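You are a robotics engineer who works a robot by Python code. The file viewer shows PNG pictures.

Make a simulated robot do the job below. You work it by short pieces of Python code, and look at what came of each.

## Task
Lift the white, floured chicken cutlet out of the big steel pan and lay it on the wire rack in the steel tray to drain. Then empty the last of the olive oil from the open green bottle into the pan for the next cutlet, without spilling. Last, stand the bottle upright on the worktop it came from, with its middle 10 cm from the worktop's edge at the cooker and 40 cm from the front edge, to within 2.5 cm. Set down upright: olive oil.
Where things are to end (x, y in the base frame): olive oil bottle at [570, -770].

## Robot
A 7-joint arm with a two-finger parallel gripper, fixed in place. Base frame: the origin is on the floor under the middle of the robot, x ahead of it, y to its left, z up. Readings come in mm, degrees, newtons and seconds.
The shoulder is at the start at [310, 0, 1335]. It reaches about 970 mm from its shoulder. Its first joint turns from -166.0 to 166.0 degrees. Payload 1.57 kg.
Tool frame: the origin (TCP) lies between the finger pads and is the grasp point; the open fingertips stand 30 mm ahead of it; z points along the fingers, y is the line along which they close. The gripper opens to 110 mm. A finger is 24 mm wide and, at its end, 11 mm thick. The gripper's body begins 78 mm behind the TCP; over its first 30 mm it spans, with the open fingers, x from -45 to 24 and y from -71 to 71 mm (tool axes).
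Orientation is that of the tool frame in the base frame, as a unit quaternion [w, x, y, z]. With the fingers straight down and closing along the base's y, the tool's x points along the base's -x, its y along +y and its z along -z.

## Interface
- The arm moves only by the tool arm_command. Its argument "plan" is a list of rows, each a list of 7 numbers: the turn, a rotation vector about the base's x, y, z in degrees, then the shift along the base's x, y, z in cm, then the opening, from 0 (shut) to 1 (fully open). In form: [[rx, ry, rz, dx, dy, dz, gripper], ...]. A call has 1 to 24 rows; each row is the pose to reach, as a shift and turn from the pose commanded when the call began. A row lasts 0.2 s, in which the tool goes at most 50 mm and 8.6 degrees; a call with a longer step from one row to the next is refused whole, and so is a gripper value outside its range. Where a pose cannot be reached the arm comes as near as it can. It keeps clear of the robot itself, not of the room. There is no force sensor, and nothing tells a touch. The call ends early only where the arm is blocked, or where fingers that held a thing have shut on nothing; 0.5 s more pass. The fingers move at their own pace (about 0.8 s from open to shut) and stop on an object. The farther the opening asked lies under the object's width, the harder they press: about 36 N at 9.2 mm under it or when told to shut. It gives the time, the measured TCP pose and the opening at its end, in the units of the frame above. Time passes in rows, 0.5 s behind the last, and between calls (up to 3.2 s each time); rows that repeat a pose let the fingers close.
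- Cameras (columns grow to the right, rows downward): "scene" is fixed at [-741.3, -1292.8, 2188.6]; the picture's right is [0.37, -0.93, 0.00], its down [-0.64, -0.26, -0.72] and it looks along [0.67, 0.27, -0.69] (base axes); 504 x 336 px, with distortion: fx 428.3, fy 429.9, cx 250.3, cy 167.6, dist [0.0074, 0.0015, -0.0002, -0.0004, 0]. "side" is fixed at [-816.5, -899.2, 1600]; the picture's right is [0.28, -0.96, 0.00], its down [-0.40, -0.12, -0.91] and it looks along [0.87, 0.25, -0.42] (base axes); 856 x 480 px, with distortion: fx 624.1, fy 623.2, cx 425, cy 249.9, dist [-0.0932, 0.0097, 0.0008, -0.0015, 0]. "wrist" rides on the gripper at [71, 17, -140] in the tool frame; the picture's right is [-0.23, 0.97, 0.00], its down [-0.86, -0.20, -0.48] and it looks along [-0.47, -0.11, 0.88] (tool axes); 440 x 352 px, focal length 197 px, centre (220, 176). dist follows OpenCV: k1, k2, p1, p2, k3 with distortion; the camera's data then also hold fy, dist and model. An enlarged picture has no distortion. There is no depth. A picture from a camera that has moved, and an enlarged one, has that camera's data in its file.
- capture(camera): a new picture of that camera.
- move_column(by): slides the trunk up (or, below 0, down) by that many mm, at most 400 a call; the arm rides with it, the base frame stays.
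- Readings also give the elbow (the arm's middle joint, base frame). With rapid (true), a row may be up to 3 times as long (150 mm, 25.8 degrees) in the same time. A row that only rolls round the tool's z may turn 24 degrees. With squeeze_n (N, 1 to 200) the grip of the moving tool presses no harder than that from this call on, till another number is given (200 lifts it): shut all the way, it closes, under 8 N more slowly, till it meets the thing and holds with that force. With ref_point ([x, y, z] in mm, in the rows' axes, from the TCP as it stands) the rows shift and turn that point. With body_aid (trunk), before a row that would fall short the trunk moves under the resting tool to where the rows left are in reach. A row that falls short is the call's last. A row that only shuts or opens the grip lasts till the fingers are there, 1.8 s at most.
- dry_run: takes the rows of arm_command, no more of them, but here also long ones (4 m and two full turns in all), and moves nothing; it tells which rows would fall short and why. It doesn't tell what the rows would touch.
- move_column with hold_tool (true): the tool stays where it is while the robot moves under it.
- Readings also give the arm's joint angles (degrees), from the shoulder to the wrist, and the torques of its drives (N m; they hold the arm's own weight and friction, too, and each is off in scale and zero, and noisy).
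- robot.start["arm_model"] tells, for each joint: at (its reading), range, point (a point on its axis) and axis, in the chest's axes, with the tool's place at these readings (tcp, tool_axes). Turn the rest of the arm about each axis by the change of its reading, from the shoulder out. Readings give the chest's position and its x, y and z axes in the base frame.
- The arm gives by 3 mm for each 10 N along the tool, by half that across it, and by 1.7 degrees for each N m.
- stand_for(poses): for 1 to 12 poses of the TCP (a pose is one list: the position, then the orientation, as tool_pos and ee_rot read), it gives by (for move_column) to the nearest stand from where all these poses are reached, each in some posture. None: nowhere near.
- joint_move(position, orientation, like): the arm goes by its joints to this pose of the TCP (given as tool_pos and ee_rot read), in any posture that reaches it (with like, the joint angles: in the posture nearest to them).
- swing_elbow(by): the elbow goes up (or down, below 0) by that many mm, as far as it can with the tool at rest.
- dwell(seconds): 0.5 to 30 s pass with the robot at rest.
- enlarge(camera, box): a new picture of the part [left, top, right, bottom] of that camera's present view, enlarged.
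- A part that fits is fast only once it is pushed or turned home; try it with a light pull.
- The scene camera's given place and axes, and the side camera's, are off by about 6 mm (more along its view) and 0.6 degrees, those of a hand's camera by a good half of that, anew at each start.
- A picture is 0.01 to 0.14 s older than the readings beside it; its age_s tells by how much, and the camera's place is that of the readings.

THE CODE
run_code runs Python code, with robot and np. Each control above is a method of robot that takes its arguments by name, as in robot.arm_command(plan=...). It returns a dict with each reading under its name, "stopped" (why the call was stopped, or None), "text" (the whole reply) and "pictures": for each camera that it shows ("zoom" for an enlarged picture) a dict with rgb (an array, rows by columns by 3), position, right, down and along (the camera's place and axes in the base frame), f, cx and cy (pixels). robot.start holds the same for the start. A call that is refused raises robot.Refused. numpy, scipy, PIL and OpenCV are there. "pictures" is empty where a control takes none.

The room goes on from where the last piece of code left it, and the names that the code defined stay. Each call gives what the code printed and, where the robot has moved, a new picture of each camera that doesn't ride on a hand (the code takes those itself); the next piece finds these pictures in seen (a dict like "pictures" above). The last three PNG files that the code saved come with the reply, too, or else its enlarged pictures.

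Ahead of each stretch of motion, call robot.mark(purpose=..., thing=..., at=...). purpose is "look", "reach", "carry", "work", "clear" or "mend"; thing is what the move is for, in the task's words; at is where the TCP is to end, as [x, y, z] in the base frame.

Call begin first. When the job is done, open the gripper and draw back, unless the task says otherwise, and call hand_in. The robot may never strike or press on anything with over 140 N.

Request:
begin()

```text
The code runs in /workdir/runs/start0.
clock: 0.0
tool_pos: [401.5, -301.6, 1348.8]
ee_rot: [0.0, 0.0, 1.0, 0.0]
finger_gap: 110.3
joint angles: [14.0, 105.3, 52.6, 124.1, 54.5, 109.7, 30.3]
joint torques: [0.06, 16.92, -8.52, -4.73, 0.05, 0.03, -0.32]
elbow: [653.9, -115.4, 1459.3]
trunk travel left (down, up): [-510.0, 100.0]
chest position: [310.2, -0.0, 1334.1]
chest axes: [[1.0, 0.0002, -0.0005], [-0.0002, 1.0, 0.0003], [0.0005, -0.0003, 1.0]]
at 0 s; pictures: scene, side
```

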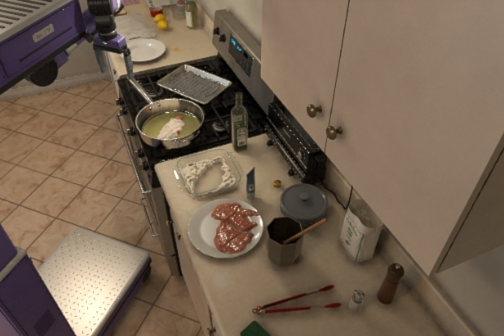

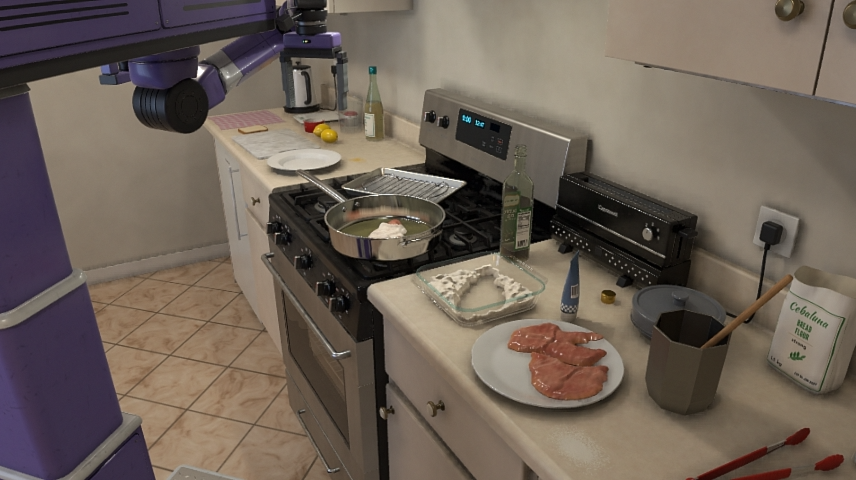

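```python
from PIL import Image
import cv2
print({k:v for k,v in robot.start.items() if k not in('pictures',)})
for k,p in robot.start['pictures'].items(): print(k,{a:b for a,b in p.items() if a!='rgb'})
def sv(p,n,s=1):
    im=Image.fromarray(np.asarray(p['rgb']).astype(np.uint8))
    if s!=1: im=im.resize((int(im.width*s),int(im.height*s)),Image.LANCZOS)
    im.save(n)
w0=robot.capture(camera='wrist')['pictures']['wrist']; sv(w0,'w0.png',2)
print({a:b for a,b in w0.items() if a!='rgb'})
za=robot.enlarge(camera='scene',box=[110,50,260,170])['pictures']['zoom']; sv(za,'za.png')
zb=robot.enlarge(camera='side',box=[290,130,560,290])['pictures']['zoom']; sv(zb,'zb.png')
for z in (za,zb): print(z['rgb'].shape,{a:b for a,b in z.items() if a!='rgb'})
```

```text
{'stopped': None, 'text': 'clock: 0.0\ntool_pos: [401.5, -301.6, 1348.8]\nee_rot: [0.0, 0.0, 1.0, 0.0]\nfinger_gap: 110.3\njoint angles: [14.0, 105.3, 52.6, 124.1, 54.5, 109.7, 30.3]\njoint torques: [0.06, 16.92, -8.52, -4.73, 0.05, 0.03, -0.32]\nelbow: [653.9, -115.4, 1459.3]\ntrunk travel left (down, up): [-510.0, 100.0]\nchest position: [310.2, -0.0, 1334.1]\nchest axes: [[1.0, 0.0002, -0.0005], [-0.0002, 1.0, 0.0003], [0.0005, -0.0003, 1.0]]', 'clock': 0.0, 'tool_pos': [401.5, -301.6, 1348.8], 'ee_rot': [0.0, 0.0, 1.0, 0.0], 'finger_gap': 110.3, 'joint angles': [14.0, 105.3, 52.6, 124.1, 54.5, 109.7, 30.3], 'joint torques': [0.06, 16.92, -8.52, -4.73, 0.05, 0.03, -0.32], 'elbow': [653.9, -115.4, 1459.3], 'trunk travel left (down, up)': [-510.0, 100.0], 'chest position': [310.2, -0.0, 1334.1], 'chest axes': [[1.0, 0.0002, -0.0005], [-0.0002, 1.0, 0.0003], [0.0005, -0.0003, 1.0]], 'arm_model': {'at': [14.01, 105.33, 52.63, 124.06, 54.49, 109.68, 30.35], 'range': [[-164.0, 164.0], [-84.0, 124.0], [-147.0, 147.0], [2.0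, 147.0], [-164.0, 164.0], [-115.0, 115.0], [-172.0, 172.0]], 'point': [[-0.8, 0.5, 100.9], [-0.7, 0.4, 0.9], [106.4, -26.3, 31.3], [343.1, -116.4, 124.3], [277.1, -190.9, 181.6], [90.2, -300.4, 259.1], [90.2, -300.4, 189.1]], 'axis': [[0.0005, -0.0003, -1.0], [-0.242, -0.9703, 0.0002], [0.9356, -0.2333, 0.265], [0.0574, -0.6401, -0.7662], [-0.8126, -0.4758, 0.3366], [0.5055, -0.8628, 0.0005], [0.0004, -0.0004, -1.0]], 'slides': [False, False, False, False, False, False, False], 'tcp': [90.3, -300.5, 16.1], 'tool_axes': [[-1.0, -0.0003, -0.0004], [-0.0003, 1.0, -0.0004], [0.0004, -0.0004, -1.0]]}}
scene {'position': array([ -741.3, -1292.8,  2188.6]), 'right': array([ 0.3746, -0.9272,  0.    ]), 'down': array([-0.6405, -0.2588, -0.723 ]), 'along': array([ 0.6703,  0.2709, -0.6909]), 'f': 428.3, 'cx': 250.3, 'cy': 167.6, 'fy': 429.9, 'dist': array([ 0.0074,  0.0015, -0.0002, -0.0004,  0.    ]), 'model': 'radial', 'age_s': 0.104}
wrist {'position': array([ 330.8, -285.6, 1488.8]), 'right': array([ 0.2273,  0.9738, -0.    ]), 'down': array([ 0.855 , -0.1996,  0.4786]), 'along': array([ 0.4661, -0.1088, -0.878 ]), 'f': 196.6, 'cx': 220.0, 'cy': 176.0, 'age_s': 0.076}
side {'position': array([-816.5, -899.2, 1600. ]), 'right': array([ 0.2776, -0.9607,  0.    ]), 'down': array([-0.4049, -0.117 , -0.9068]), 'along': array([ 0.8712,  0.2518, -0.4215]), 'f': 624.1, 'cx': 425.0, 'cy': 249.9, 'fy': 623.2, 'dist': array([-0.0932,  0.0097,  0.0008, -0.0015,  0.    ]), 'model': 'radial', 'age_s': 0.079}
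{'position': array([ 330.8, -285.6, 1488.8]), 'right': array([ 0.2273,  0.9738, -0.    ]), 'down': array([ 0.855 , -0.1996,  0.4786]), 'along': array([ 0.4661, -0.1088, -0.878 ]), 'f': 196.6, 'cx': 220.0, 'cy': 176.0, 'age_s': 0.076}
(332, 504, 3) {'position': array([ -741.3, -1292.8,  2188.6]), 'right': array([ 0.3746, -0.9272,  0.    ]), 'down': array([-0.6405, -0.2588, -0.723 ]), 'along': array([ 0.6703,  0.2709, -0.6909]), 'f': 1189.7, 'cx': 433.1, 'cy': 325.1, 'age_s': 0.104}
(479, 856, 3) {'position': array([-816.5, -899.2, 1600. ]), 'right': array([ 0.2776, -0.9607,  0.    ]), 'down': array([-0.4049, -0.117 , -0.9068]), 'along': array([ 0.8712,  0.2518, -0.4215]), 'f': 1850.8, 'cx': 427.5, 'cy': 359.3, 'age_s': 0.079}
at 0 s; pictures: w0.png, za.png, zb.png
```

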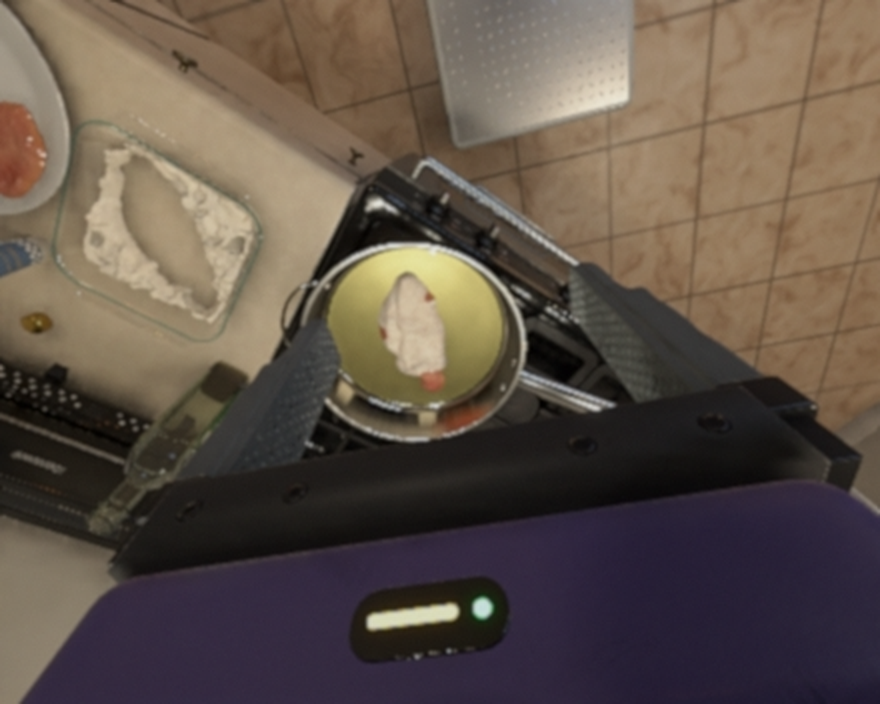

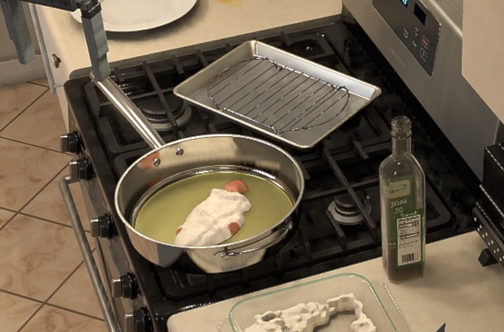

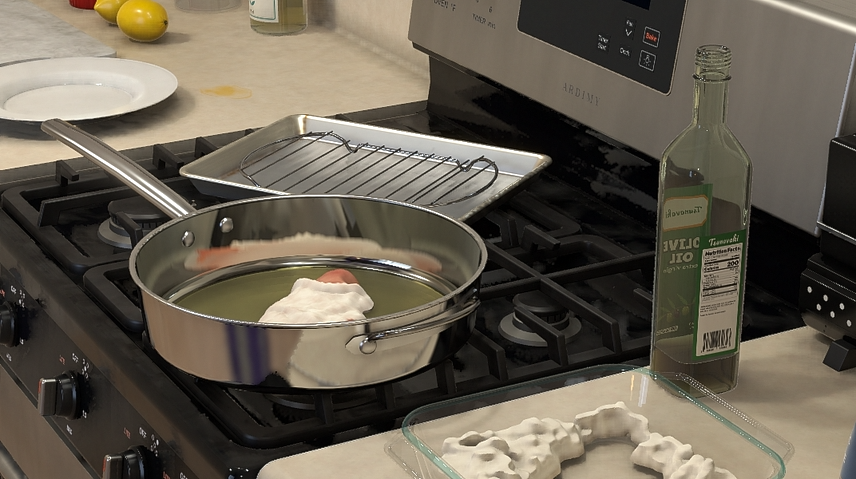

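```python
from scipy.spatial.transform import Rotation as R
from scipy.optimize import least_squares
np.set_printoptions(precision=1,suppress=True,linewidth=160)
def ray(p,u,v):
    x=(u-p['cx'])/p['f']; y=(v-p['cy'])/p.get('fy',p['f'])
    if 'dist' in p:
        x,y=cv2.undistortPoints(np.array([[[x,y]]],float),np.eye(3),np.array(p['dist']))[0,0]
    d=np.array(p['along'])+x*np.array(p['right'])+y*np.array(p['down'])
    return np.array(p['position'],float),d/np.linalg.norm(d)
def onz(p,u,v,z):
    o,d=ray(p,u,v); return o+d*(z-o[2])/d[2]
def proj(p,X):
    X=np.atleast_2d(X)-p['position']
    z=X@p['along']; x=X@p['right']/z; y=X@p['down']/z
    if 'dist' in p:
        k1,k2,p1,p2,k3=p['dist']; r=x*x+y*y; c=1+k1*r+k2*r*r
        x,y=x*c+2*p1*x*y+p2*(r+2*x*x), y*c+p1*(r+2*y*y)+2*p2*x*y
    return np.c_[p['cx']+p['f']*x,p['cy']+p.get('fy',p['f'])*y]
def tri(*obs):
    A=np.zeros((3,3));b=np.zeros(3);L=[]
    for p,u,v in obs:
        o,d=ray(p,u,v);M=np.eye(3)-np.outer(d,d);A+=M;b+=M@o;L.append((M,o))
    X=np.linalg.solve(A,b)
    return X,np.array([np.linalg.norm(M@(X-o)) for M,o in L])
def enl(c,box,n,s=1):
    z=robot.enlarge(camera=c,box=box)['pictures']['zoom']; sv(z,n,s); print(n,z['rgb'].shape,z['f'],z['cx'],z['cy']); return z
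w_pan=enl('wrist',[130,110,280,230],'a.png',2)
sc_pan=enl('scene',[115,80,225,154],'b.png',2)
sd_pan=enl('side',[290,165,470,266],'c.png')
```

```text
a.png (352, 440, 3) 576.8 264.0 193.6
b.png (332, 504, 3) 1927.2 612.8 392.5
c.png (479, 856, 3) 2941.9 641.3 403.0
at 0 s; pictures: a.png, b.png, c.png
```

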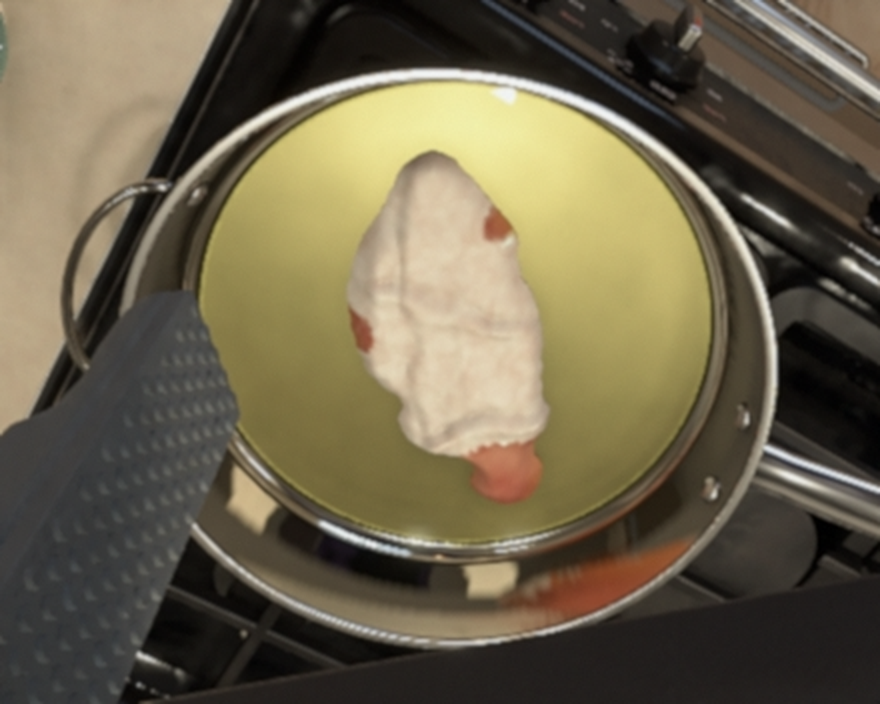

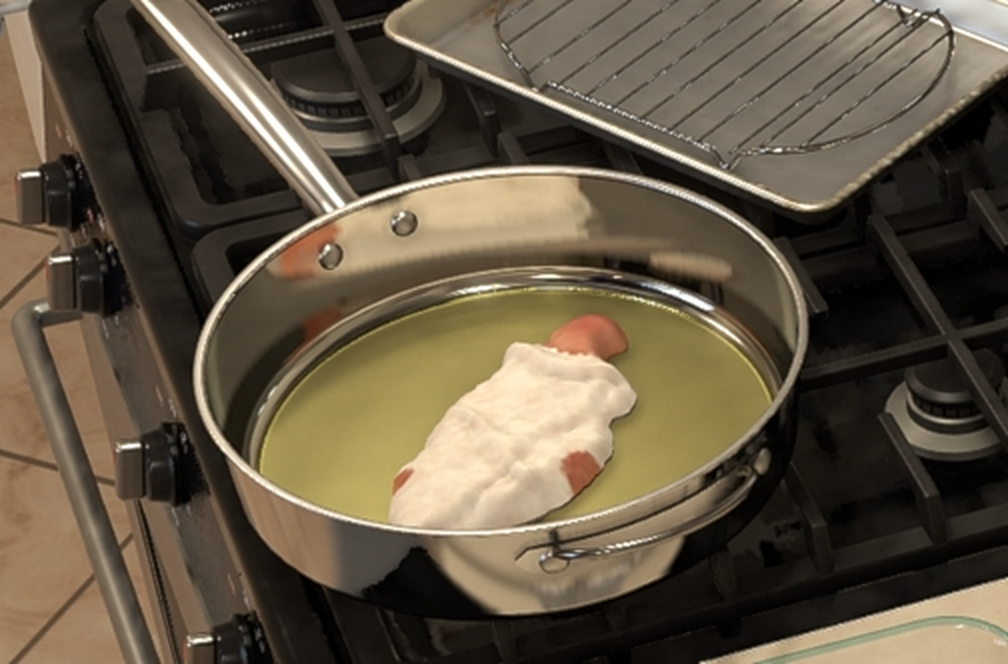

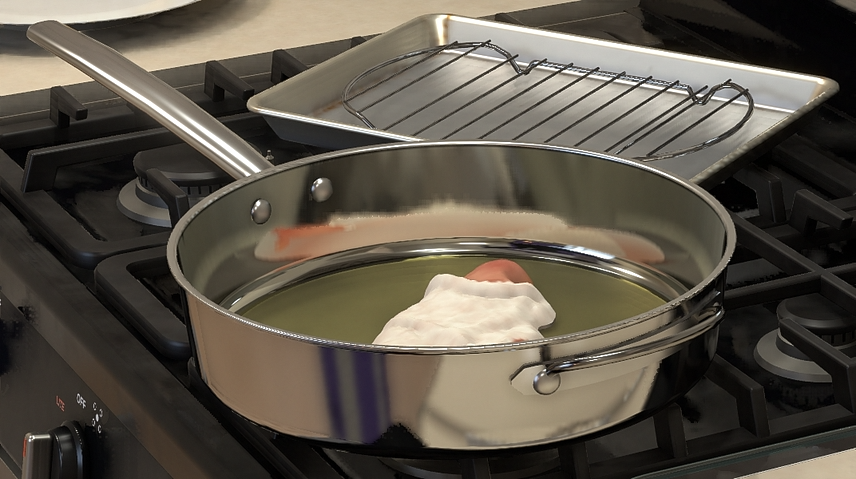

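```python
def h(p,u,v,s=2): return (p,(u+.5)/s-.5,(v+.5)/s-.5)
print('rivet1',tri(h(w_pan,743,415),h(sc_pan,330,256),(sd_pan,260,211)))
print('rivet2',tri(h(w_pan,711,489),h(sc_pan,403,223),(sd_pan,321,189)))
print('pink/white',tri(h(w_pan,530,443),h(sc_pan,548,347),(sd_pan,464,279)))
print('patch',tri(h(w_pan,360,330),h(sc_pan,580,470)))
print('patch2',tri(h(w_pan,498,224),h(sc_pan,402,480)))
sc_tr=enl('scene',[150,55,240,115],'a.png',2)
sd_tr=enl('side',[335,150,475,230],'b.png')
sd_b=enl('side',[410,135,640,270],'c.png')
```

```text
rivet1 (array([ 624.7, -246.7,  994.2]), array([ 6.6, 13.1,  9.5]))
rivet2 (array([ 662. , -269. ,  996.8]), array([ 7. , 13.1,  9.8]))
pink/white (array([ 641.5, -360.6,  956.2]), array([ 5.2, 12.1, 11.6]))
patch (array([ 552.8, -422.7,  958.7]), array([7.6, 7.6]))
patch2 (array([ 515.6, -341.1,  954.3]), array([7.5, 7.5]))
a.png (332, 504, 3) 2379.3 558.8 622.6
b.png (479, 856, 3) 3711.9 547.1 597.4
c.png (479, 856, 3) 2178.9 72.6 408.3
at 0 s; pictures: a.png, b.png, c.png
```

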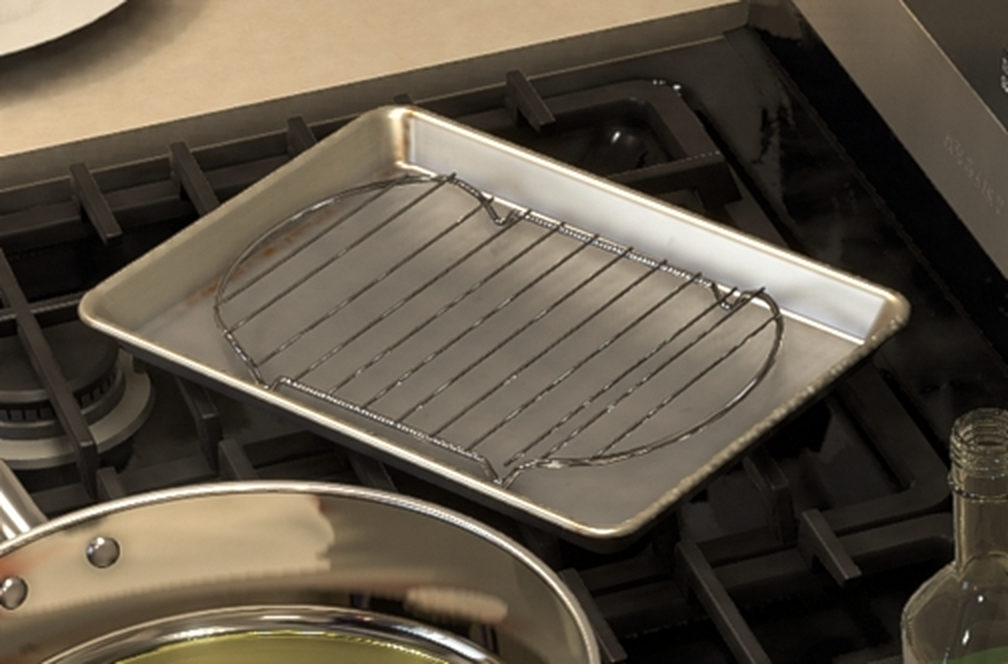

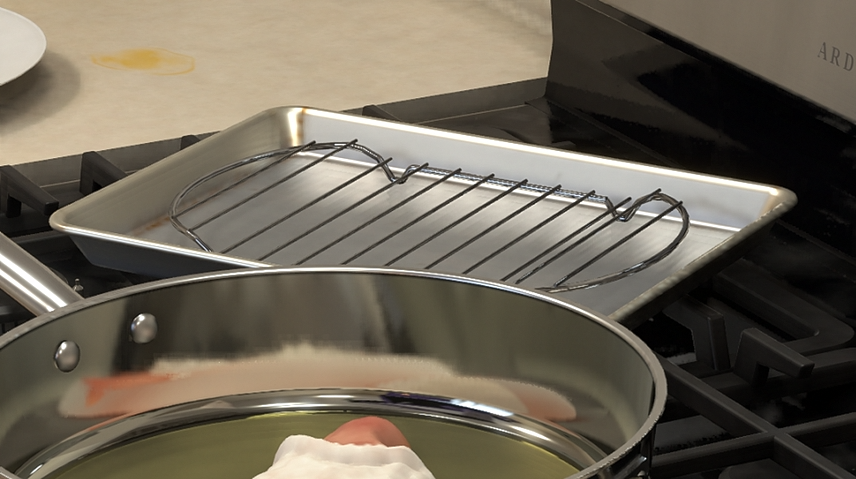

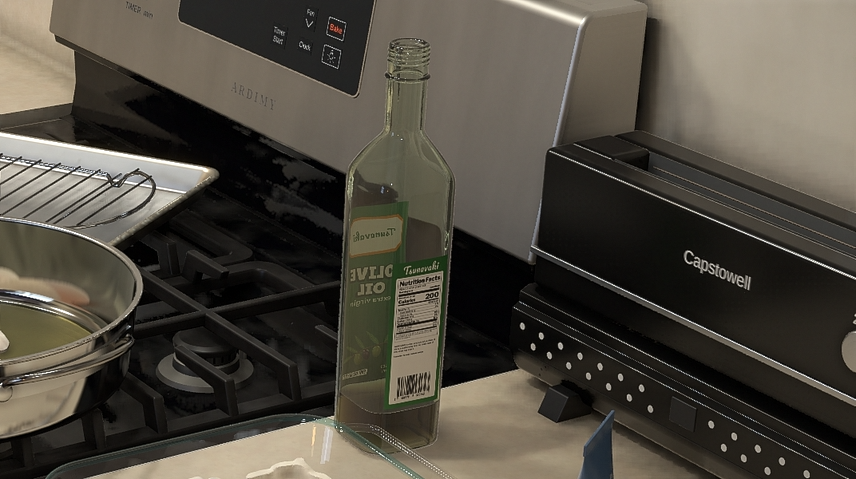

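```python
w_l=enl('wrist',[0,155,150,275],'a.png',2)
sc_b=enl('scene',[180,85,345,195],'b.png',2)
w_l2=enl('wrist',[0,10,210,178],'c.png',2)
```

```text
a.png (352, 440, 3) 576.8 645.3 61.6
b.png (332, 504, 3) 1296.7 215.1 249.0
c.png (352, 440, 3) 412.0 461.0 347.8
at 0 s; pictures: a.png, b.png, c.png
```

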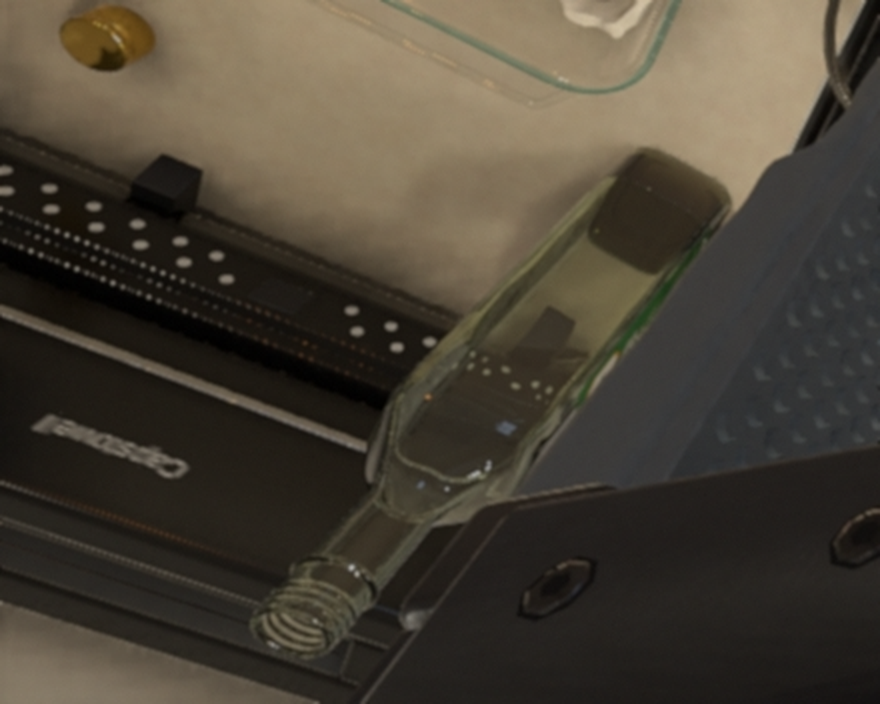

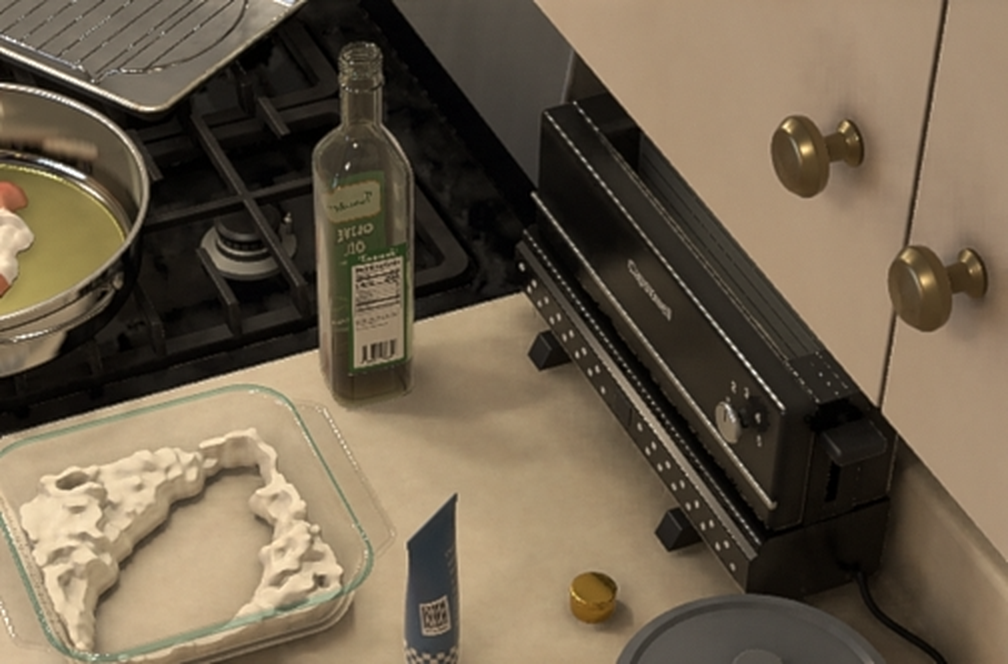

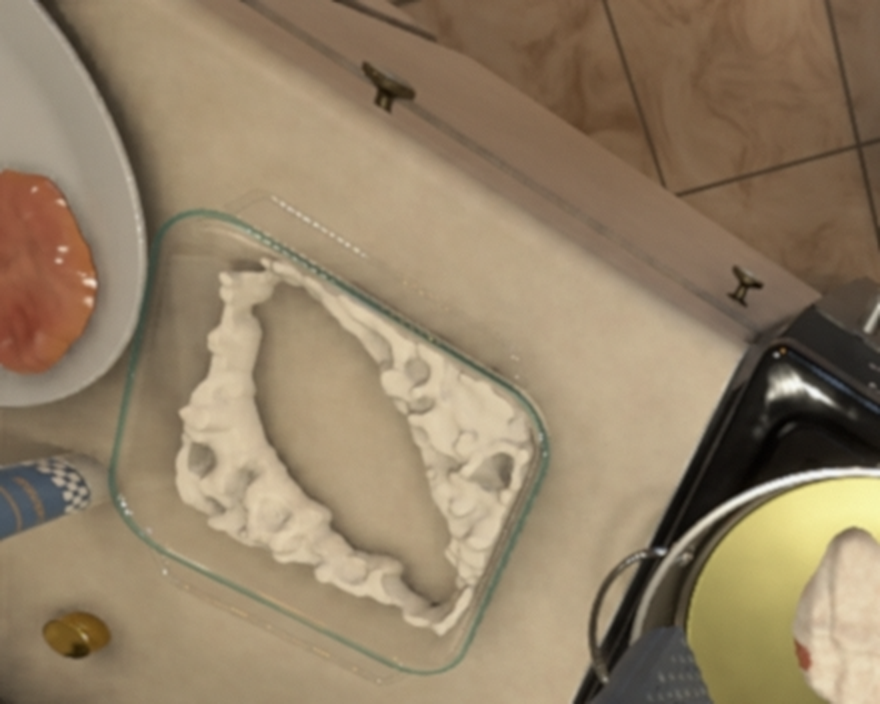

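```python
sc_g=enl('scene',[50,0,190,93],'a.png',2)
sd_g=enl('side',[220,15,415,125],'b.png')
sd_c=enl('side',[345,235,665,435],'c.png')
for p,s in((sc_g,2),(sd_g,1)):
    print((proj(p,[[401.5,-301.6+55.15,1318.8],[401.5,-301.6-55.15,1318.8]])+.5)*s-.5)
print((proj(w0,[[401.5+dx,-301.6+dy,1318.8] for dy in(55.15,-55.15) for dx in(-12,0,12)])+.5)*2-.5)
```

```text
a.png (332, 504, 3) 1535.3 717.9 597.4
b.png (479, 856, 3) 2590.5 883.8 1000.3
c.png (479, 856, 3) 1459.3 234.7 35.5
[[427.8 499.7]
 [602.9 540.9]]
[[326.8 394. ]
 [523.6 406.6]]
[[557.9 263.6]
 [560.2 289. ]
 [562.4 312.9]
 [321.2 316.3]
 [330.3 338.6]
 [339.  359.6]]
at 0 s; pictures: a.png, b.png, c.png
```

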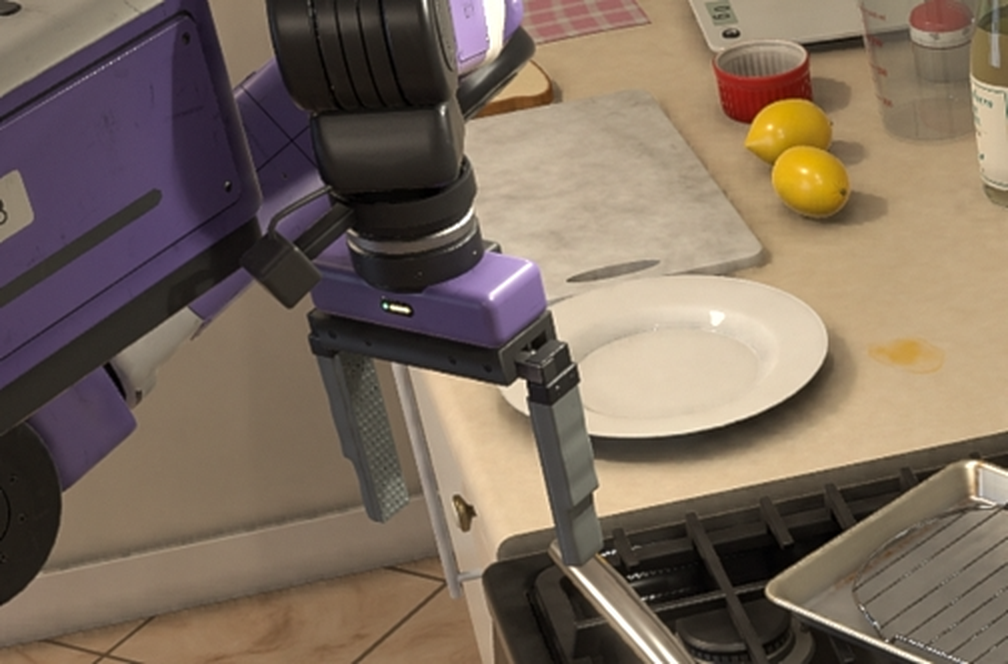

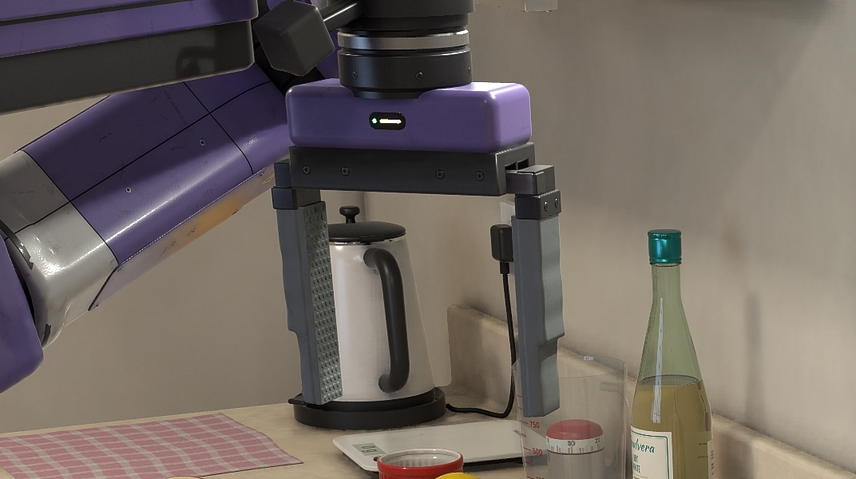

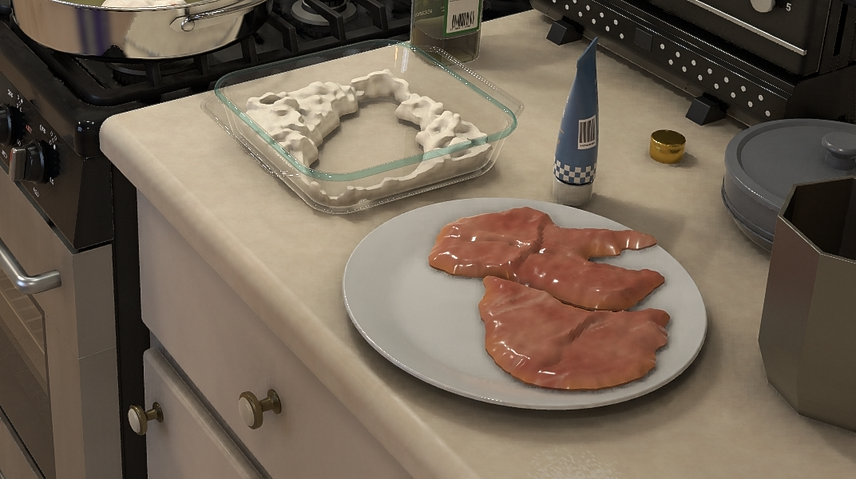

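```python
w_f=enl('wrist',[200,0,440,192],'a.png',2)
sc_f=enl('scene',[0,130,200,262],'b.png',2)
sd_f=enl('side',[20,260,410,480],'c.png')
```

```text
a.png (352, 440, 3) 360.5 36.7 322.7
b.png (332, 504, 3) 1080.6 630.0 94.5
c.png (479, 856, 3) 1286.2 882.5 -20.9
at 0 s; pictures: a.png, b.png, c.png
```

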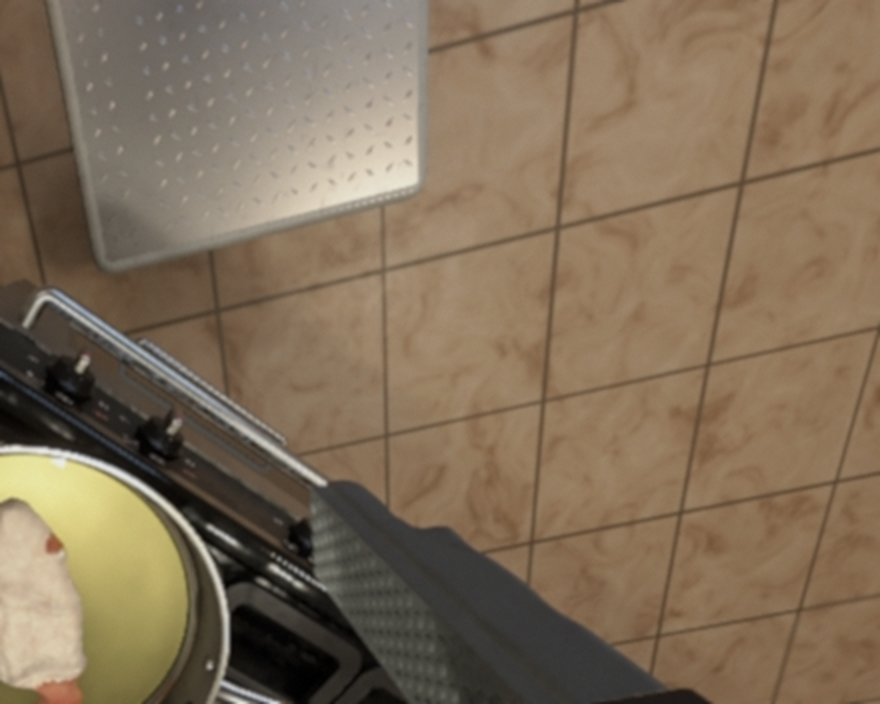

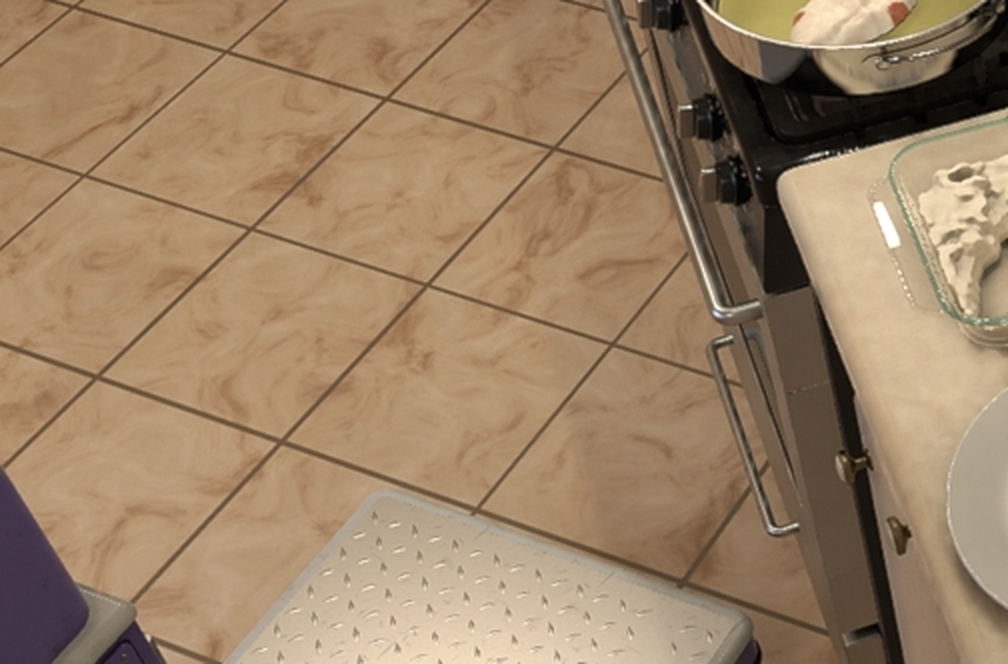

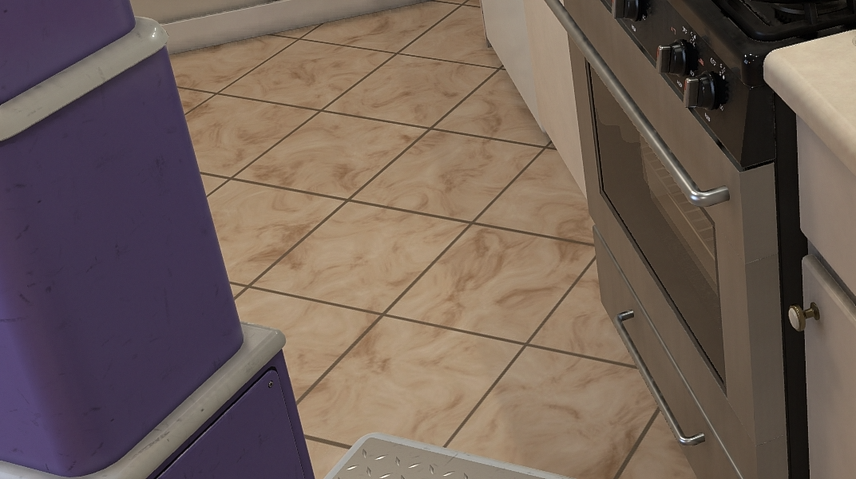

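```python
FW=[h(w_f,*a) for a in [(19,164),(217,310),(384,269),(558,228),(742,183),(577,9),(387,435),(544,401),(708,365),(532,542),(681,513),(835,482),(658,635),(800,609)]]
FS=[h(sc_f,*a) for a in [(227,52),(386,99),(555,148),(84,175),(251,228),(427,285),(611,345),(97,377),(281,442),(474,511),(680,584),(75,7)]]
FD=[(sd_f,*a) for a in [(397,53),(321,110),(430,128),(231,178),(347,200),(471,222),(248,286),(383,314),(526,344),(218,93),(300,38),(546,147)]]
for F in (FW,FS,FD): print(np.array([onz(*f,0)[:2] for f in F]).round().tolist())
```

```text
[[178.0, -347.0], [483.0, -46.0], [485.0, 261.0], [489.0, 566.0], [491.0, 872.0], [181.0, 569.0], [791.0, 259.0], [794.0, 564.0], [796.0, 869.0], [1097.0, 561.0], [1101.0, 867.0], [1103.0, 1170.0], [1403.0, 863.0], [1405.0, 1170.0]]
[[1064.0, 1187.0], [1066.0, 884.0], [1070.0, 577.0], [760.0, 1187.0], [764.0, 882.0], [765.0, 575.0], [766.0, 271.0], [458.0, 878.0], [460.0, 573.0], [461.0, 269.0], [463.0, -36.0], [1062.0, 1492.0]]
[[1694.0, 1154.0], [1391.0, 1154.0], [1392.0, 852.0], [1086.0, 1153.0], [1085.0, 852.0], [1089.0, 550.0], [783.0, 851.0], [784.0, 547.0], [785.0, 244.0], [1390.0, 1453.0], [1695.0, 1456.0], [1394.0, 547.0]]
at 0 s; pictures: none, as the robot has not moved
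```

```python
def Rq(q): return R.from_quat([q[1],q[2],q[3],q[0]])
def qR(r): x=r.as_quat(); return [x[3],x[0],x[1],x[2]]
def kind(p):
    if abs(p['position'][2]-2188.6)<.2: return 0
    if abs(p['position'][0]+816.5)<.2: return 1
    return 2
def fix(p,C=None):
    C=CAL if C is None else C
    c=C[kind(p)]
    M=np.c_[p['right'],p['down'],p['along']]
    M2=M@R.from_rotvec(np.radians(c[:3])).as_matrix()
    q={k:v for k,v in p.items()}
    q.update(position=p['position']+M@c[3:],right=M2[:,0],down=M2[:,1],along=M2[:,2]); return q
PTS={
'riv1':[h(w_pan,743,415),h(sc_pan,330,256),(sd_pan,260,211)],
'riv2':[h(w_pan,711,489),h(sc_pan,403,223),(sd_pan,321,189)],
'led':[h(w0,482,608),h(sc_g,386,305),(sd_g,374,121)],
'scr1':[h(w0,715,423),(sd_g,306,170)],
'scr2':[h(w0,583,446),(sd_g,345,171)],
'scr3':[h(w0,294,493),(sd_g,440,174),h(sc_g,455,362)],
'scr4':[h(w0,189,511),(sd_g,479,175),h(sc_g,489,369)],
'mouth':[h(w_l,293,629),h(sc_b,360,51),(sd_b,409,44)],
'cap':[h(w_l,92,44),h(sc_b,593,586),(sd_c,668,137)],
'tubetip':[h(sc_b,457,492),(sd_c,597,36)],
'rackw':[h(sc_tr,455,176),(sd_tr,356,141)],
'rackw2':[h(sc_tr,764,290),(sd_tr,660,190)],
'rackw3':[h(sc_tr,632,249),(sd_tr,527,181)],
'patch':[h(w_pan,360,330),h(sc_pan,580,470)],
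'knob':[h(w_l2,745,277),h(sc_f,842,467),(sd_c,136,419)],
'knob2':[h(w_l2,388,80),h(sc_f,893,535),(sd_c,248,411)],
'capC':[h(w_l,187,468),h(sc_b,628,266),(sd_b,685,256)],
}
KNOWN=[([401.5,-301.6+56.5,1318.8],h(sc_g,396,510)),([401.5,-301.6-56.5,1318.8],h(sc_g,576,552)),
([401.5,-301.6+56.5,1318.8],(sd_g,331,400)),([401.5,-301.6-56.5,1318.8],(sd_g,532,411))]
FL=[(np.round((onz(*f,0)[:2]-[785,560])/305),f) for f in FW+FS+FD]
def bundle():
    names=list(PTS); X0=np.array([tri(*PTS[n])[0] for n in names])
    def e(p,u,v,X,C,smm):
        q=fix(p,C); d=(X-q['position'])@q['along']
        return (proj(q,X)[0]-[u,v])/np.hypot(0.7,smm*p['f']/d)
    def res(x):
        C=x[:18].reshape(3,6); g=x[18:22]; X=x[22:].reshape(-1,3); r=[]
        for i,s in enumerate((1,1,.55)): r+= [C[i,:3]/(.4*s),C[i,3:]/(np.array([4,4,7])*s)]
        for n,Xi in zip(names,X):
            for o in PTS[n]: r.append(e(*o,Xi,C,.7))
        for Xi,o in KNOWN: r.append(e(*o,np.array(Xi),C,1))
        ca,sa=np.cos(g[2]),np.sin(g[2])
        for ij,o in FL: r.append(e(*o,np.r_[g[:2]+g[3]*np.array([[ca,-sa],[sa,ca]])@ij,0],C,1))
        return np.concatenate(r)
    s=least_squares(res,np.r_[np.zeros(18),785,560,0,305,X0.ravel()],loss='soft_l1',x_scale='jac')
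    C=s.x[:18].reshape(3,6); print(np.round(C,2).tolist(),s.x[18:22],s.cost)
    for n,Xi in zip(names,s.x[22:].reshape(-1,3)): print(n,Xi,tri(*[(fix(p,C),u,v) for p,u,v in PTS[n]])[1])
    return C
CAL=bundle()
def T(*obs): return tri(*[(fix(p),u,v) for p,u,v in obs])
def Z(o,z): return onz(fix(o[0]),o[1],o[2],z)
```

```text
[[0.08, 0.47, 0.32, -0.28, -1.39, -2.34], [-0.01, -0.12, 0.22, -2.05, -2.6, 3.92], [-0.1, 0.17, -0.26, -3.9, -1.59, 1.41]] [789.1 562.3  -0.  305. ] 18.74638017486015
riv1 [ 631.1 -249.2  993.8] [0.1 0.1 0.1]
riv2 [ 669.7 -271.1  995.2] [0.1 0.2 0.1]
led [ 377.9 -295.2 1460. ] [0.7 0.4 0.4]
scr1 [ 379.8 -254.6 1435.5] [0.5 0.5]
scr2 [ 379.9 -275.9 1435.6] [0.2 0.2]
scr3 [ 378.7 -327.9 1435.9] [0.6 0.5 0.9]
scr4 [ 378.2 -348.5 1436.3] [0.7 0.4 0.8]
mouth [ 598.6 -717.  1211.4] [1.  1.5 0.6]
cap [ 436.3 -949.   944.2] [0.8 0.8 0. ]
tubetip [ 366.2 -877.  1069.6] [0.4 0.4]
rackw [1040.4 -247.3  966.8] [0. 0.]
rackw2 [1002.  -430.3  967.4] [0.1 0.1]
rackw3 [1024.8 -349.9  958. ] [0.2 0.2]
patch [ 561.2 -430.2  955.6] [0.2 0.2]
knob [ 316.3 -458.5  601.3] [2.2 1.3 0.9]
knob2 [ 149.  -626.2  781.6] [1.1 0.5 0.7]
capC [ 617.3 -907.6 1073.6] [0.5 0.5 0.9]
at 0 s; pictures: none, as the robot has not moved
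```

```python
PTS.pop('knob'); CAL=bundle()
def circ(obs,x0):
    def res(x): return [np.linalg.norm(Z(o,x[2])[:2]-x[:2])-x[3] for o in obs]
    s=least_squares(res,x0); return s.x,np.array(s.fun)
rim=[h(w_pan,*a) for a in[(450,75),(772,370),(450,641),(127,300),(250,123),(700,195),(700,553),(250,583)]]+[h(sc_pan,*a) for a in [(560,171),(199,380),(803,310),(450,533),(300,231),(700,471)]]+[(sd_pan,*a) for a in [(450,143),(171,255),(732,240),(450,350)]]
print('rim',circ(rim,[580,-380,1010,145]))
oil=[h(w_pan,*a) for a in[(712,320),(460,543),(199,290),(300,505),(640,465),(270,150),(660,185)]]+[h(sc_pan,*a) for a in [(550,287),(260,460),(770,395),(350,345),(700,325)]]+[(sd_pan,*a) for a in [(470,255),(300,284),(640,286)]]
print('oil',circ(oil,[580,-380,950,125]))
print('tray corners',T(h(sc_tr,80,308),(sd_tr,50,221)),T(h(sc_tr,393,105),(sd_tr,290,106)),T(h(sc_tr,909,305),(sd_tr,796,197)))
for a in [(80,308),(393,105),(909,305),(610,537)]: print(Z(h(sc_tr,*a),968))
print('rack')
for a in [(216,310),(455,176),(764,290),(780,335),(545,463),(262,362),(285,380),(487,460),(528,211),(700,275),(700,430),(290,215)]: print(a,Z(h(sc_tr,*a),962))
print('cut')
cutw=[(432,151),(400,175),(375,220),(352,265),(349,305),(360,352),(380,385),(402,402),(402,430),(425,452),(470,458),(474,485),(505,503),(535,490),(542,463),(533,442),(548,415),(542,380),(541,320),(522,275),(515,235),(490,200),(460,165)]
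CO=np.array([Z(h(w_pan,*a),952) for a in cutw]); print(CO[:,:2].round().tolist())
print(T(h(w_pan,530,443),h(sc_pan,548,347),(sd_pan,464,279)),T(h(w_pan,498,224),h(sc_pan,402,480)))
```

```text
[[0.07, 0.47, 0.32, -0.36, -1.58, -2.43], [-0.02, -0.12, 0.22, -2.1, -2.78, 3.82], [-0.11, 0.18, -0.29, -4.07, -1.63, 1.57]] [788.9 562.   -0.  304.9] 17.249461475668625
riv1 [ 631.  -249.3  993.8] [0.  0.1 0. ]
riv2 [ 669.7 -271.1  995.2] [0.2 0.2 0.1]
led [ 377.7 -295.3 1460. ] [0.6 0.4 0.4]
scr1 [ 379.6 -254.8 1435.5] [0.4 0.4]
scr2 [ 379.7 -276.1 1435.6] [0.2 0.2]
scr3 [ 378.5 -328.  1435.9] [0.6 0.5 0.9]
scr4 [ 378.1 -348.6 1436.3] [0.7 0.3 0.8]
mouth [ 598.7 -717.  1211.4] [0.9 1.5 0.6]
cap [ 436.4 -949.1  944.2] [0.6 0.7 0. ]
tubetip [ 366.2 -877.  1069.6] [0.3 0.3]
rackw [1040.4 -247.4  966.7] [0. 0.]
rackw2 [1002.  -430.3  967.3] [0.1 0.1]
rackw3 [1024.8 -350.   957.9] [0.2 0.2]
patch [ 561.2 -430.3  955.7] [0.1 0.1]
knob2 [ 149.1 -626.3  781.5] [1.3 0.7 0.8]
capC [ 617.5 -907.6 1073.6] [0.5 0.6 0.9]
rim (array([ 579.2, -384.6, 1011.9,  151.1]), array([-0.4,  0.5, -2. ,  0.7,  1.4, -1.8,  3.5,  2.1, -1.5, -0. , -0.1, -0.2,  1.1, -0.5, -1.4, -0.2, -0.4, -0.7]))
oil (array([ 578.3, -386.3,  948.6,  131.7]), array([ 2.7,  0.2, -1. ,  6.5, -3.5, -1.6,  0.1,  1.8,  1.3, -1.1, -1.1, -2.6,  0.5, -0.4, -1.7]))
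tray corners (array([ 868.7, -138.5,  967.7]), array([0., 0.])) (array([1082.4, -192.7,  970.2]), array([1.2, 1.2])) (array([1015.7, -499.8,  966. ]), array([1.2, 1.2]))
[ 868.3 -138.8  968. ]
[1086.6 -189.   968. ]
[1013.8 -499.6  968. ]
[ 793.1 -450.9  968. ]
rack
(216, 310) [ 898.3 -193.6  962. ]
(455, 176) [1046.8 -243.3  962. ]
(764, 290) [1009.1 -426.7  962. ]
(780, 335) [ 976.6 -449.7  962. ]
(545, 463) [ 841.7 -394.3  962. ]
(262, 362) [ 867.3 -235.3  962. ]
(285, 380) [ 858.  -252.4  962. ]
(487, 460) [ 834.2 -368.8  962. ]
(528, 211) [1031.1 -291.   962. ]
(700, 275) [1009.8 -392.9  962. ]
(700, 430) [ 891.5 -448.3  962. ]
(290, 215) [ 985.4 -185.5  962. ]
cut
[[480.0, -370.0], [488.0, -388.0], [507.0, -407.0], [527.0, -425.0], [548.0, -432.0], [575.0, -435.0], [596.0, -430.0], [608.0, -422.0], [625.0, -426.0], [641.0, -418.0], [650.0, -395.0], [668.0, -397.0], [683.0, -383.0], [679.0, -365.0], [662.0, -357.0], [648.0, -359.0], [633.0, -348.0], [612.0, -346.0], [578.0, -339.0], [551.0, -343.0], [530.0, -342.0], [509.0, -349.0], [489.0, -359.0]]
(array([ 648.3, -363.1,  955. ]), array([2.9, 1.5, 2.9])) (array([ 522.2, -348.6,  953.7]), array([0.7, 0.7]))
at 0 s; pictures: none, as the robot has not moved
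```

```python
w_c=enl('wrist',[163,130,253,202],'a.png',2)
sc_c=enl('scene',[140,105,210,151],'b.png',2)
sd_cu=enl('side',[325,190,455,263],'c.png')
```

```text
a.png (352, 440, 3) 961.3 278.7 224.9
b.png (332, 504, 3) 3084.5 793.8 449.8
c.png (479, 856, 3) 4076.8 657.2 393.1
at 0 s; pictures: a.png, b.png, c.png
```

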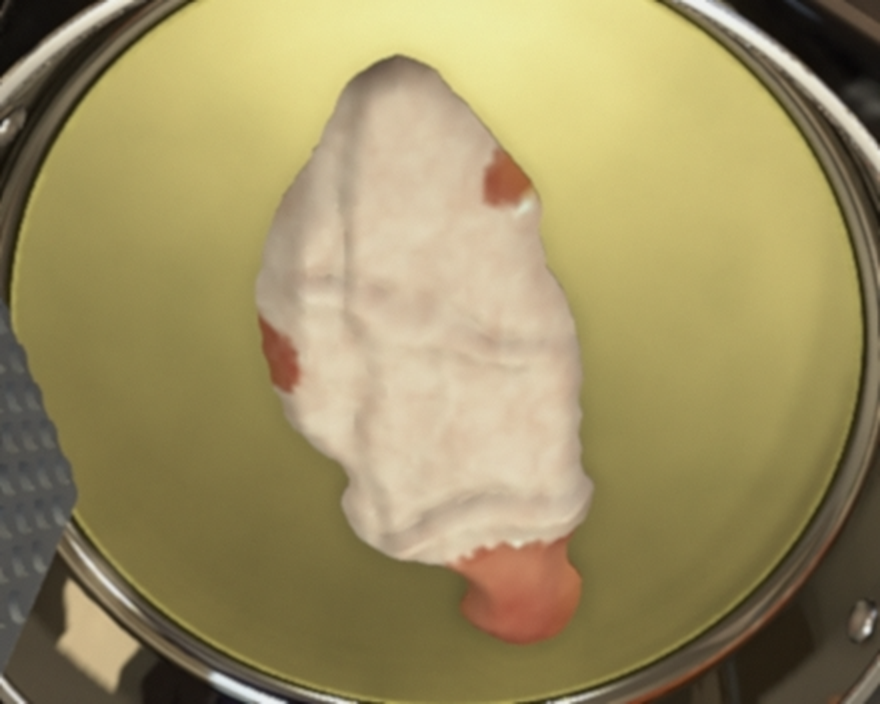

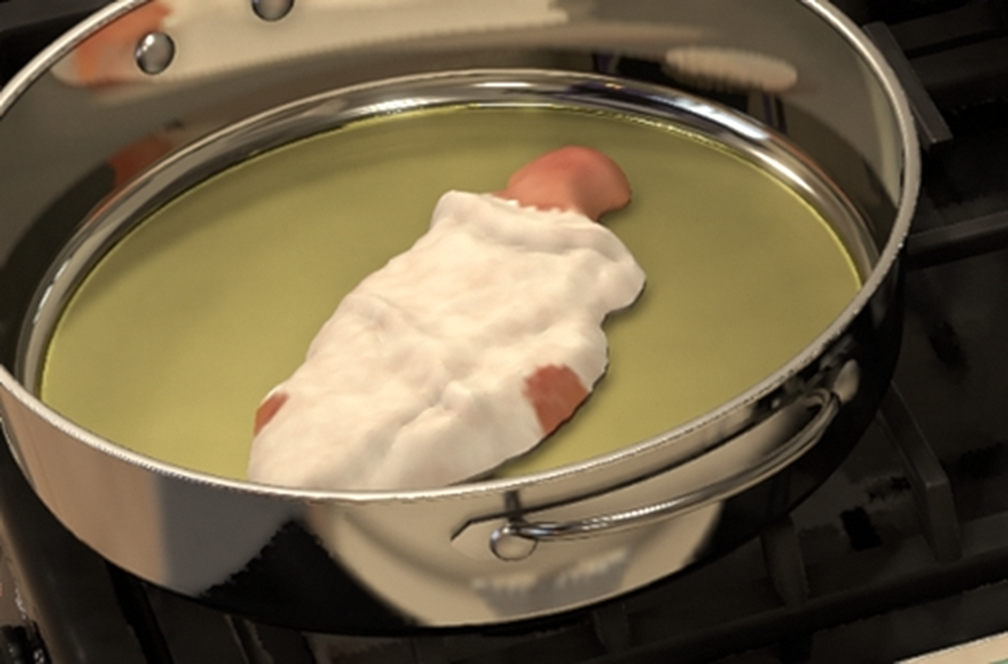

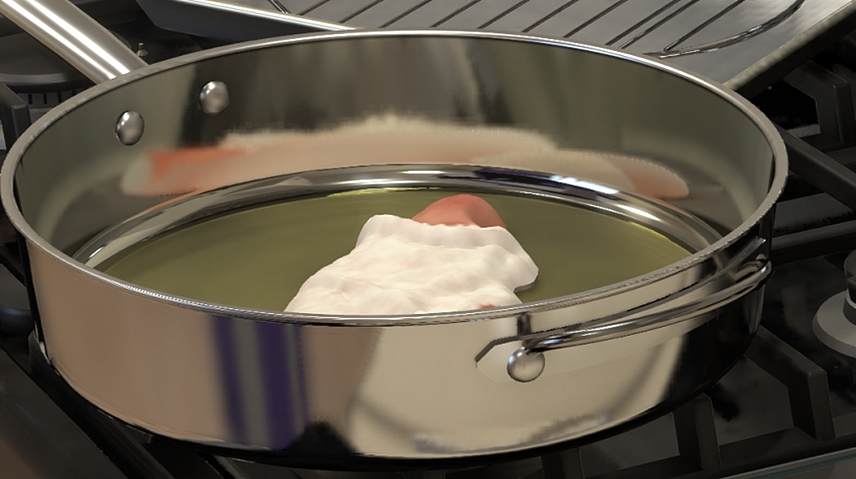

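```python
print('toaster foot1',T(h(sc_b,537,371),(sd_b,557,423)), T(h(sc_b,528,353),(sd_b,538,412)))
print('foot2',T(h(sc_b,667,552),(sd_c,701,126),h(w_l,164,154)),T(h(sc_b,655,531),(sd_c,686,116),h(w_l,202,172)))
print('cap bottom',[Z(h(sc_b,593,609),z) for z in(920,925,930)])
def ortho(p,z,x0,x1,y0,y1,s=1.5,grid=50):
    q=fix(p); W=int((y1-y0)*s);H=int((x1-x0)*s)
    yy,xx=np.meshgrid(y1-np.arange(W)/s,x1-np.arange(H)/s)
    uv=proj(q,np.c_[xx.ravel(),yy.ravel(),np.full(xx.size,z)]).reshape(H,W,2).astype(np.float32)
    im=cv2.remap(np.asarray(p['rgb']).astype(np.uint8),uv[...,0],uv[...,1],cv2.INTER_CUBIC).copy()
    ov=im.copy()
    for x in range(int(np.ceil(x0/grid)*grid),int(x1),grid):
        cv2.line(ov,(0,int(round((x1-x)*s))),(W,int(round((x1-x)*s))),(0,255,255),1); cv2.putText(im,str(x),(2,int((x1-x)*s)-2),0,.4,(0,255,255))
    for y in range(int(np.ceil(y0/grid)*grid),int(y1),grid):
        cv2.line(ov,(int(round((y1-y)*s)),0),(int(round((y1-y)*s)),H),(0,255,255),1); cv2.putText(im,str(y),(int((y1-y)*s)+2,12),0,.4,(0,255,255))
    return cv2.addWeighted(im,.75,ov,.25,0)
sc_w=robot.enlarge(camera='scene',box=[130,90,370,250])['pictures']['zoom']
Image.fromarray(ortho(sc_w,927,150,850,-1100,-380,1.3)).save('a.png')
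sc_bb=enl('scene',[190,88,295,158],'b.png',2)
sd_bb=enl('side',[445,195,585,275],'c.png')
```

```text
toaster foot1 (array([ 651.7, -833.2,  925.6]), array([0.7, 0.7])) (array([ 671.9, -818.4,  923. ]), array([0.2, 0.2]))
foot2 (array([ 507.1, -980.9,  923.8]), array([0.5, 0.3, 0.7])) (array([ 522.2, -966.8,  925. ]), array([0.1, 0.4, 0.4]))
cap bottom [array([ 439.4, -949.5,  920. ]), array([ 434.7, -950.9,  925. ]), array([ 430.1, -952.2,  930. ])]
b.png (332, 504, 3) 2037.5 288.9 377.0
c.png (479, 856, 3) 3703.6 -110.1 328.7
at 0 s; pictures: a.png, b.png, c.png
```

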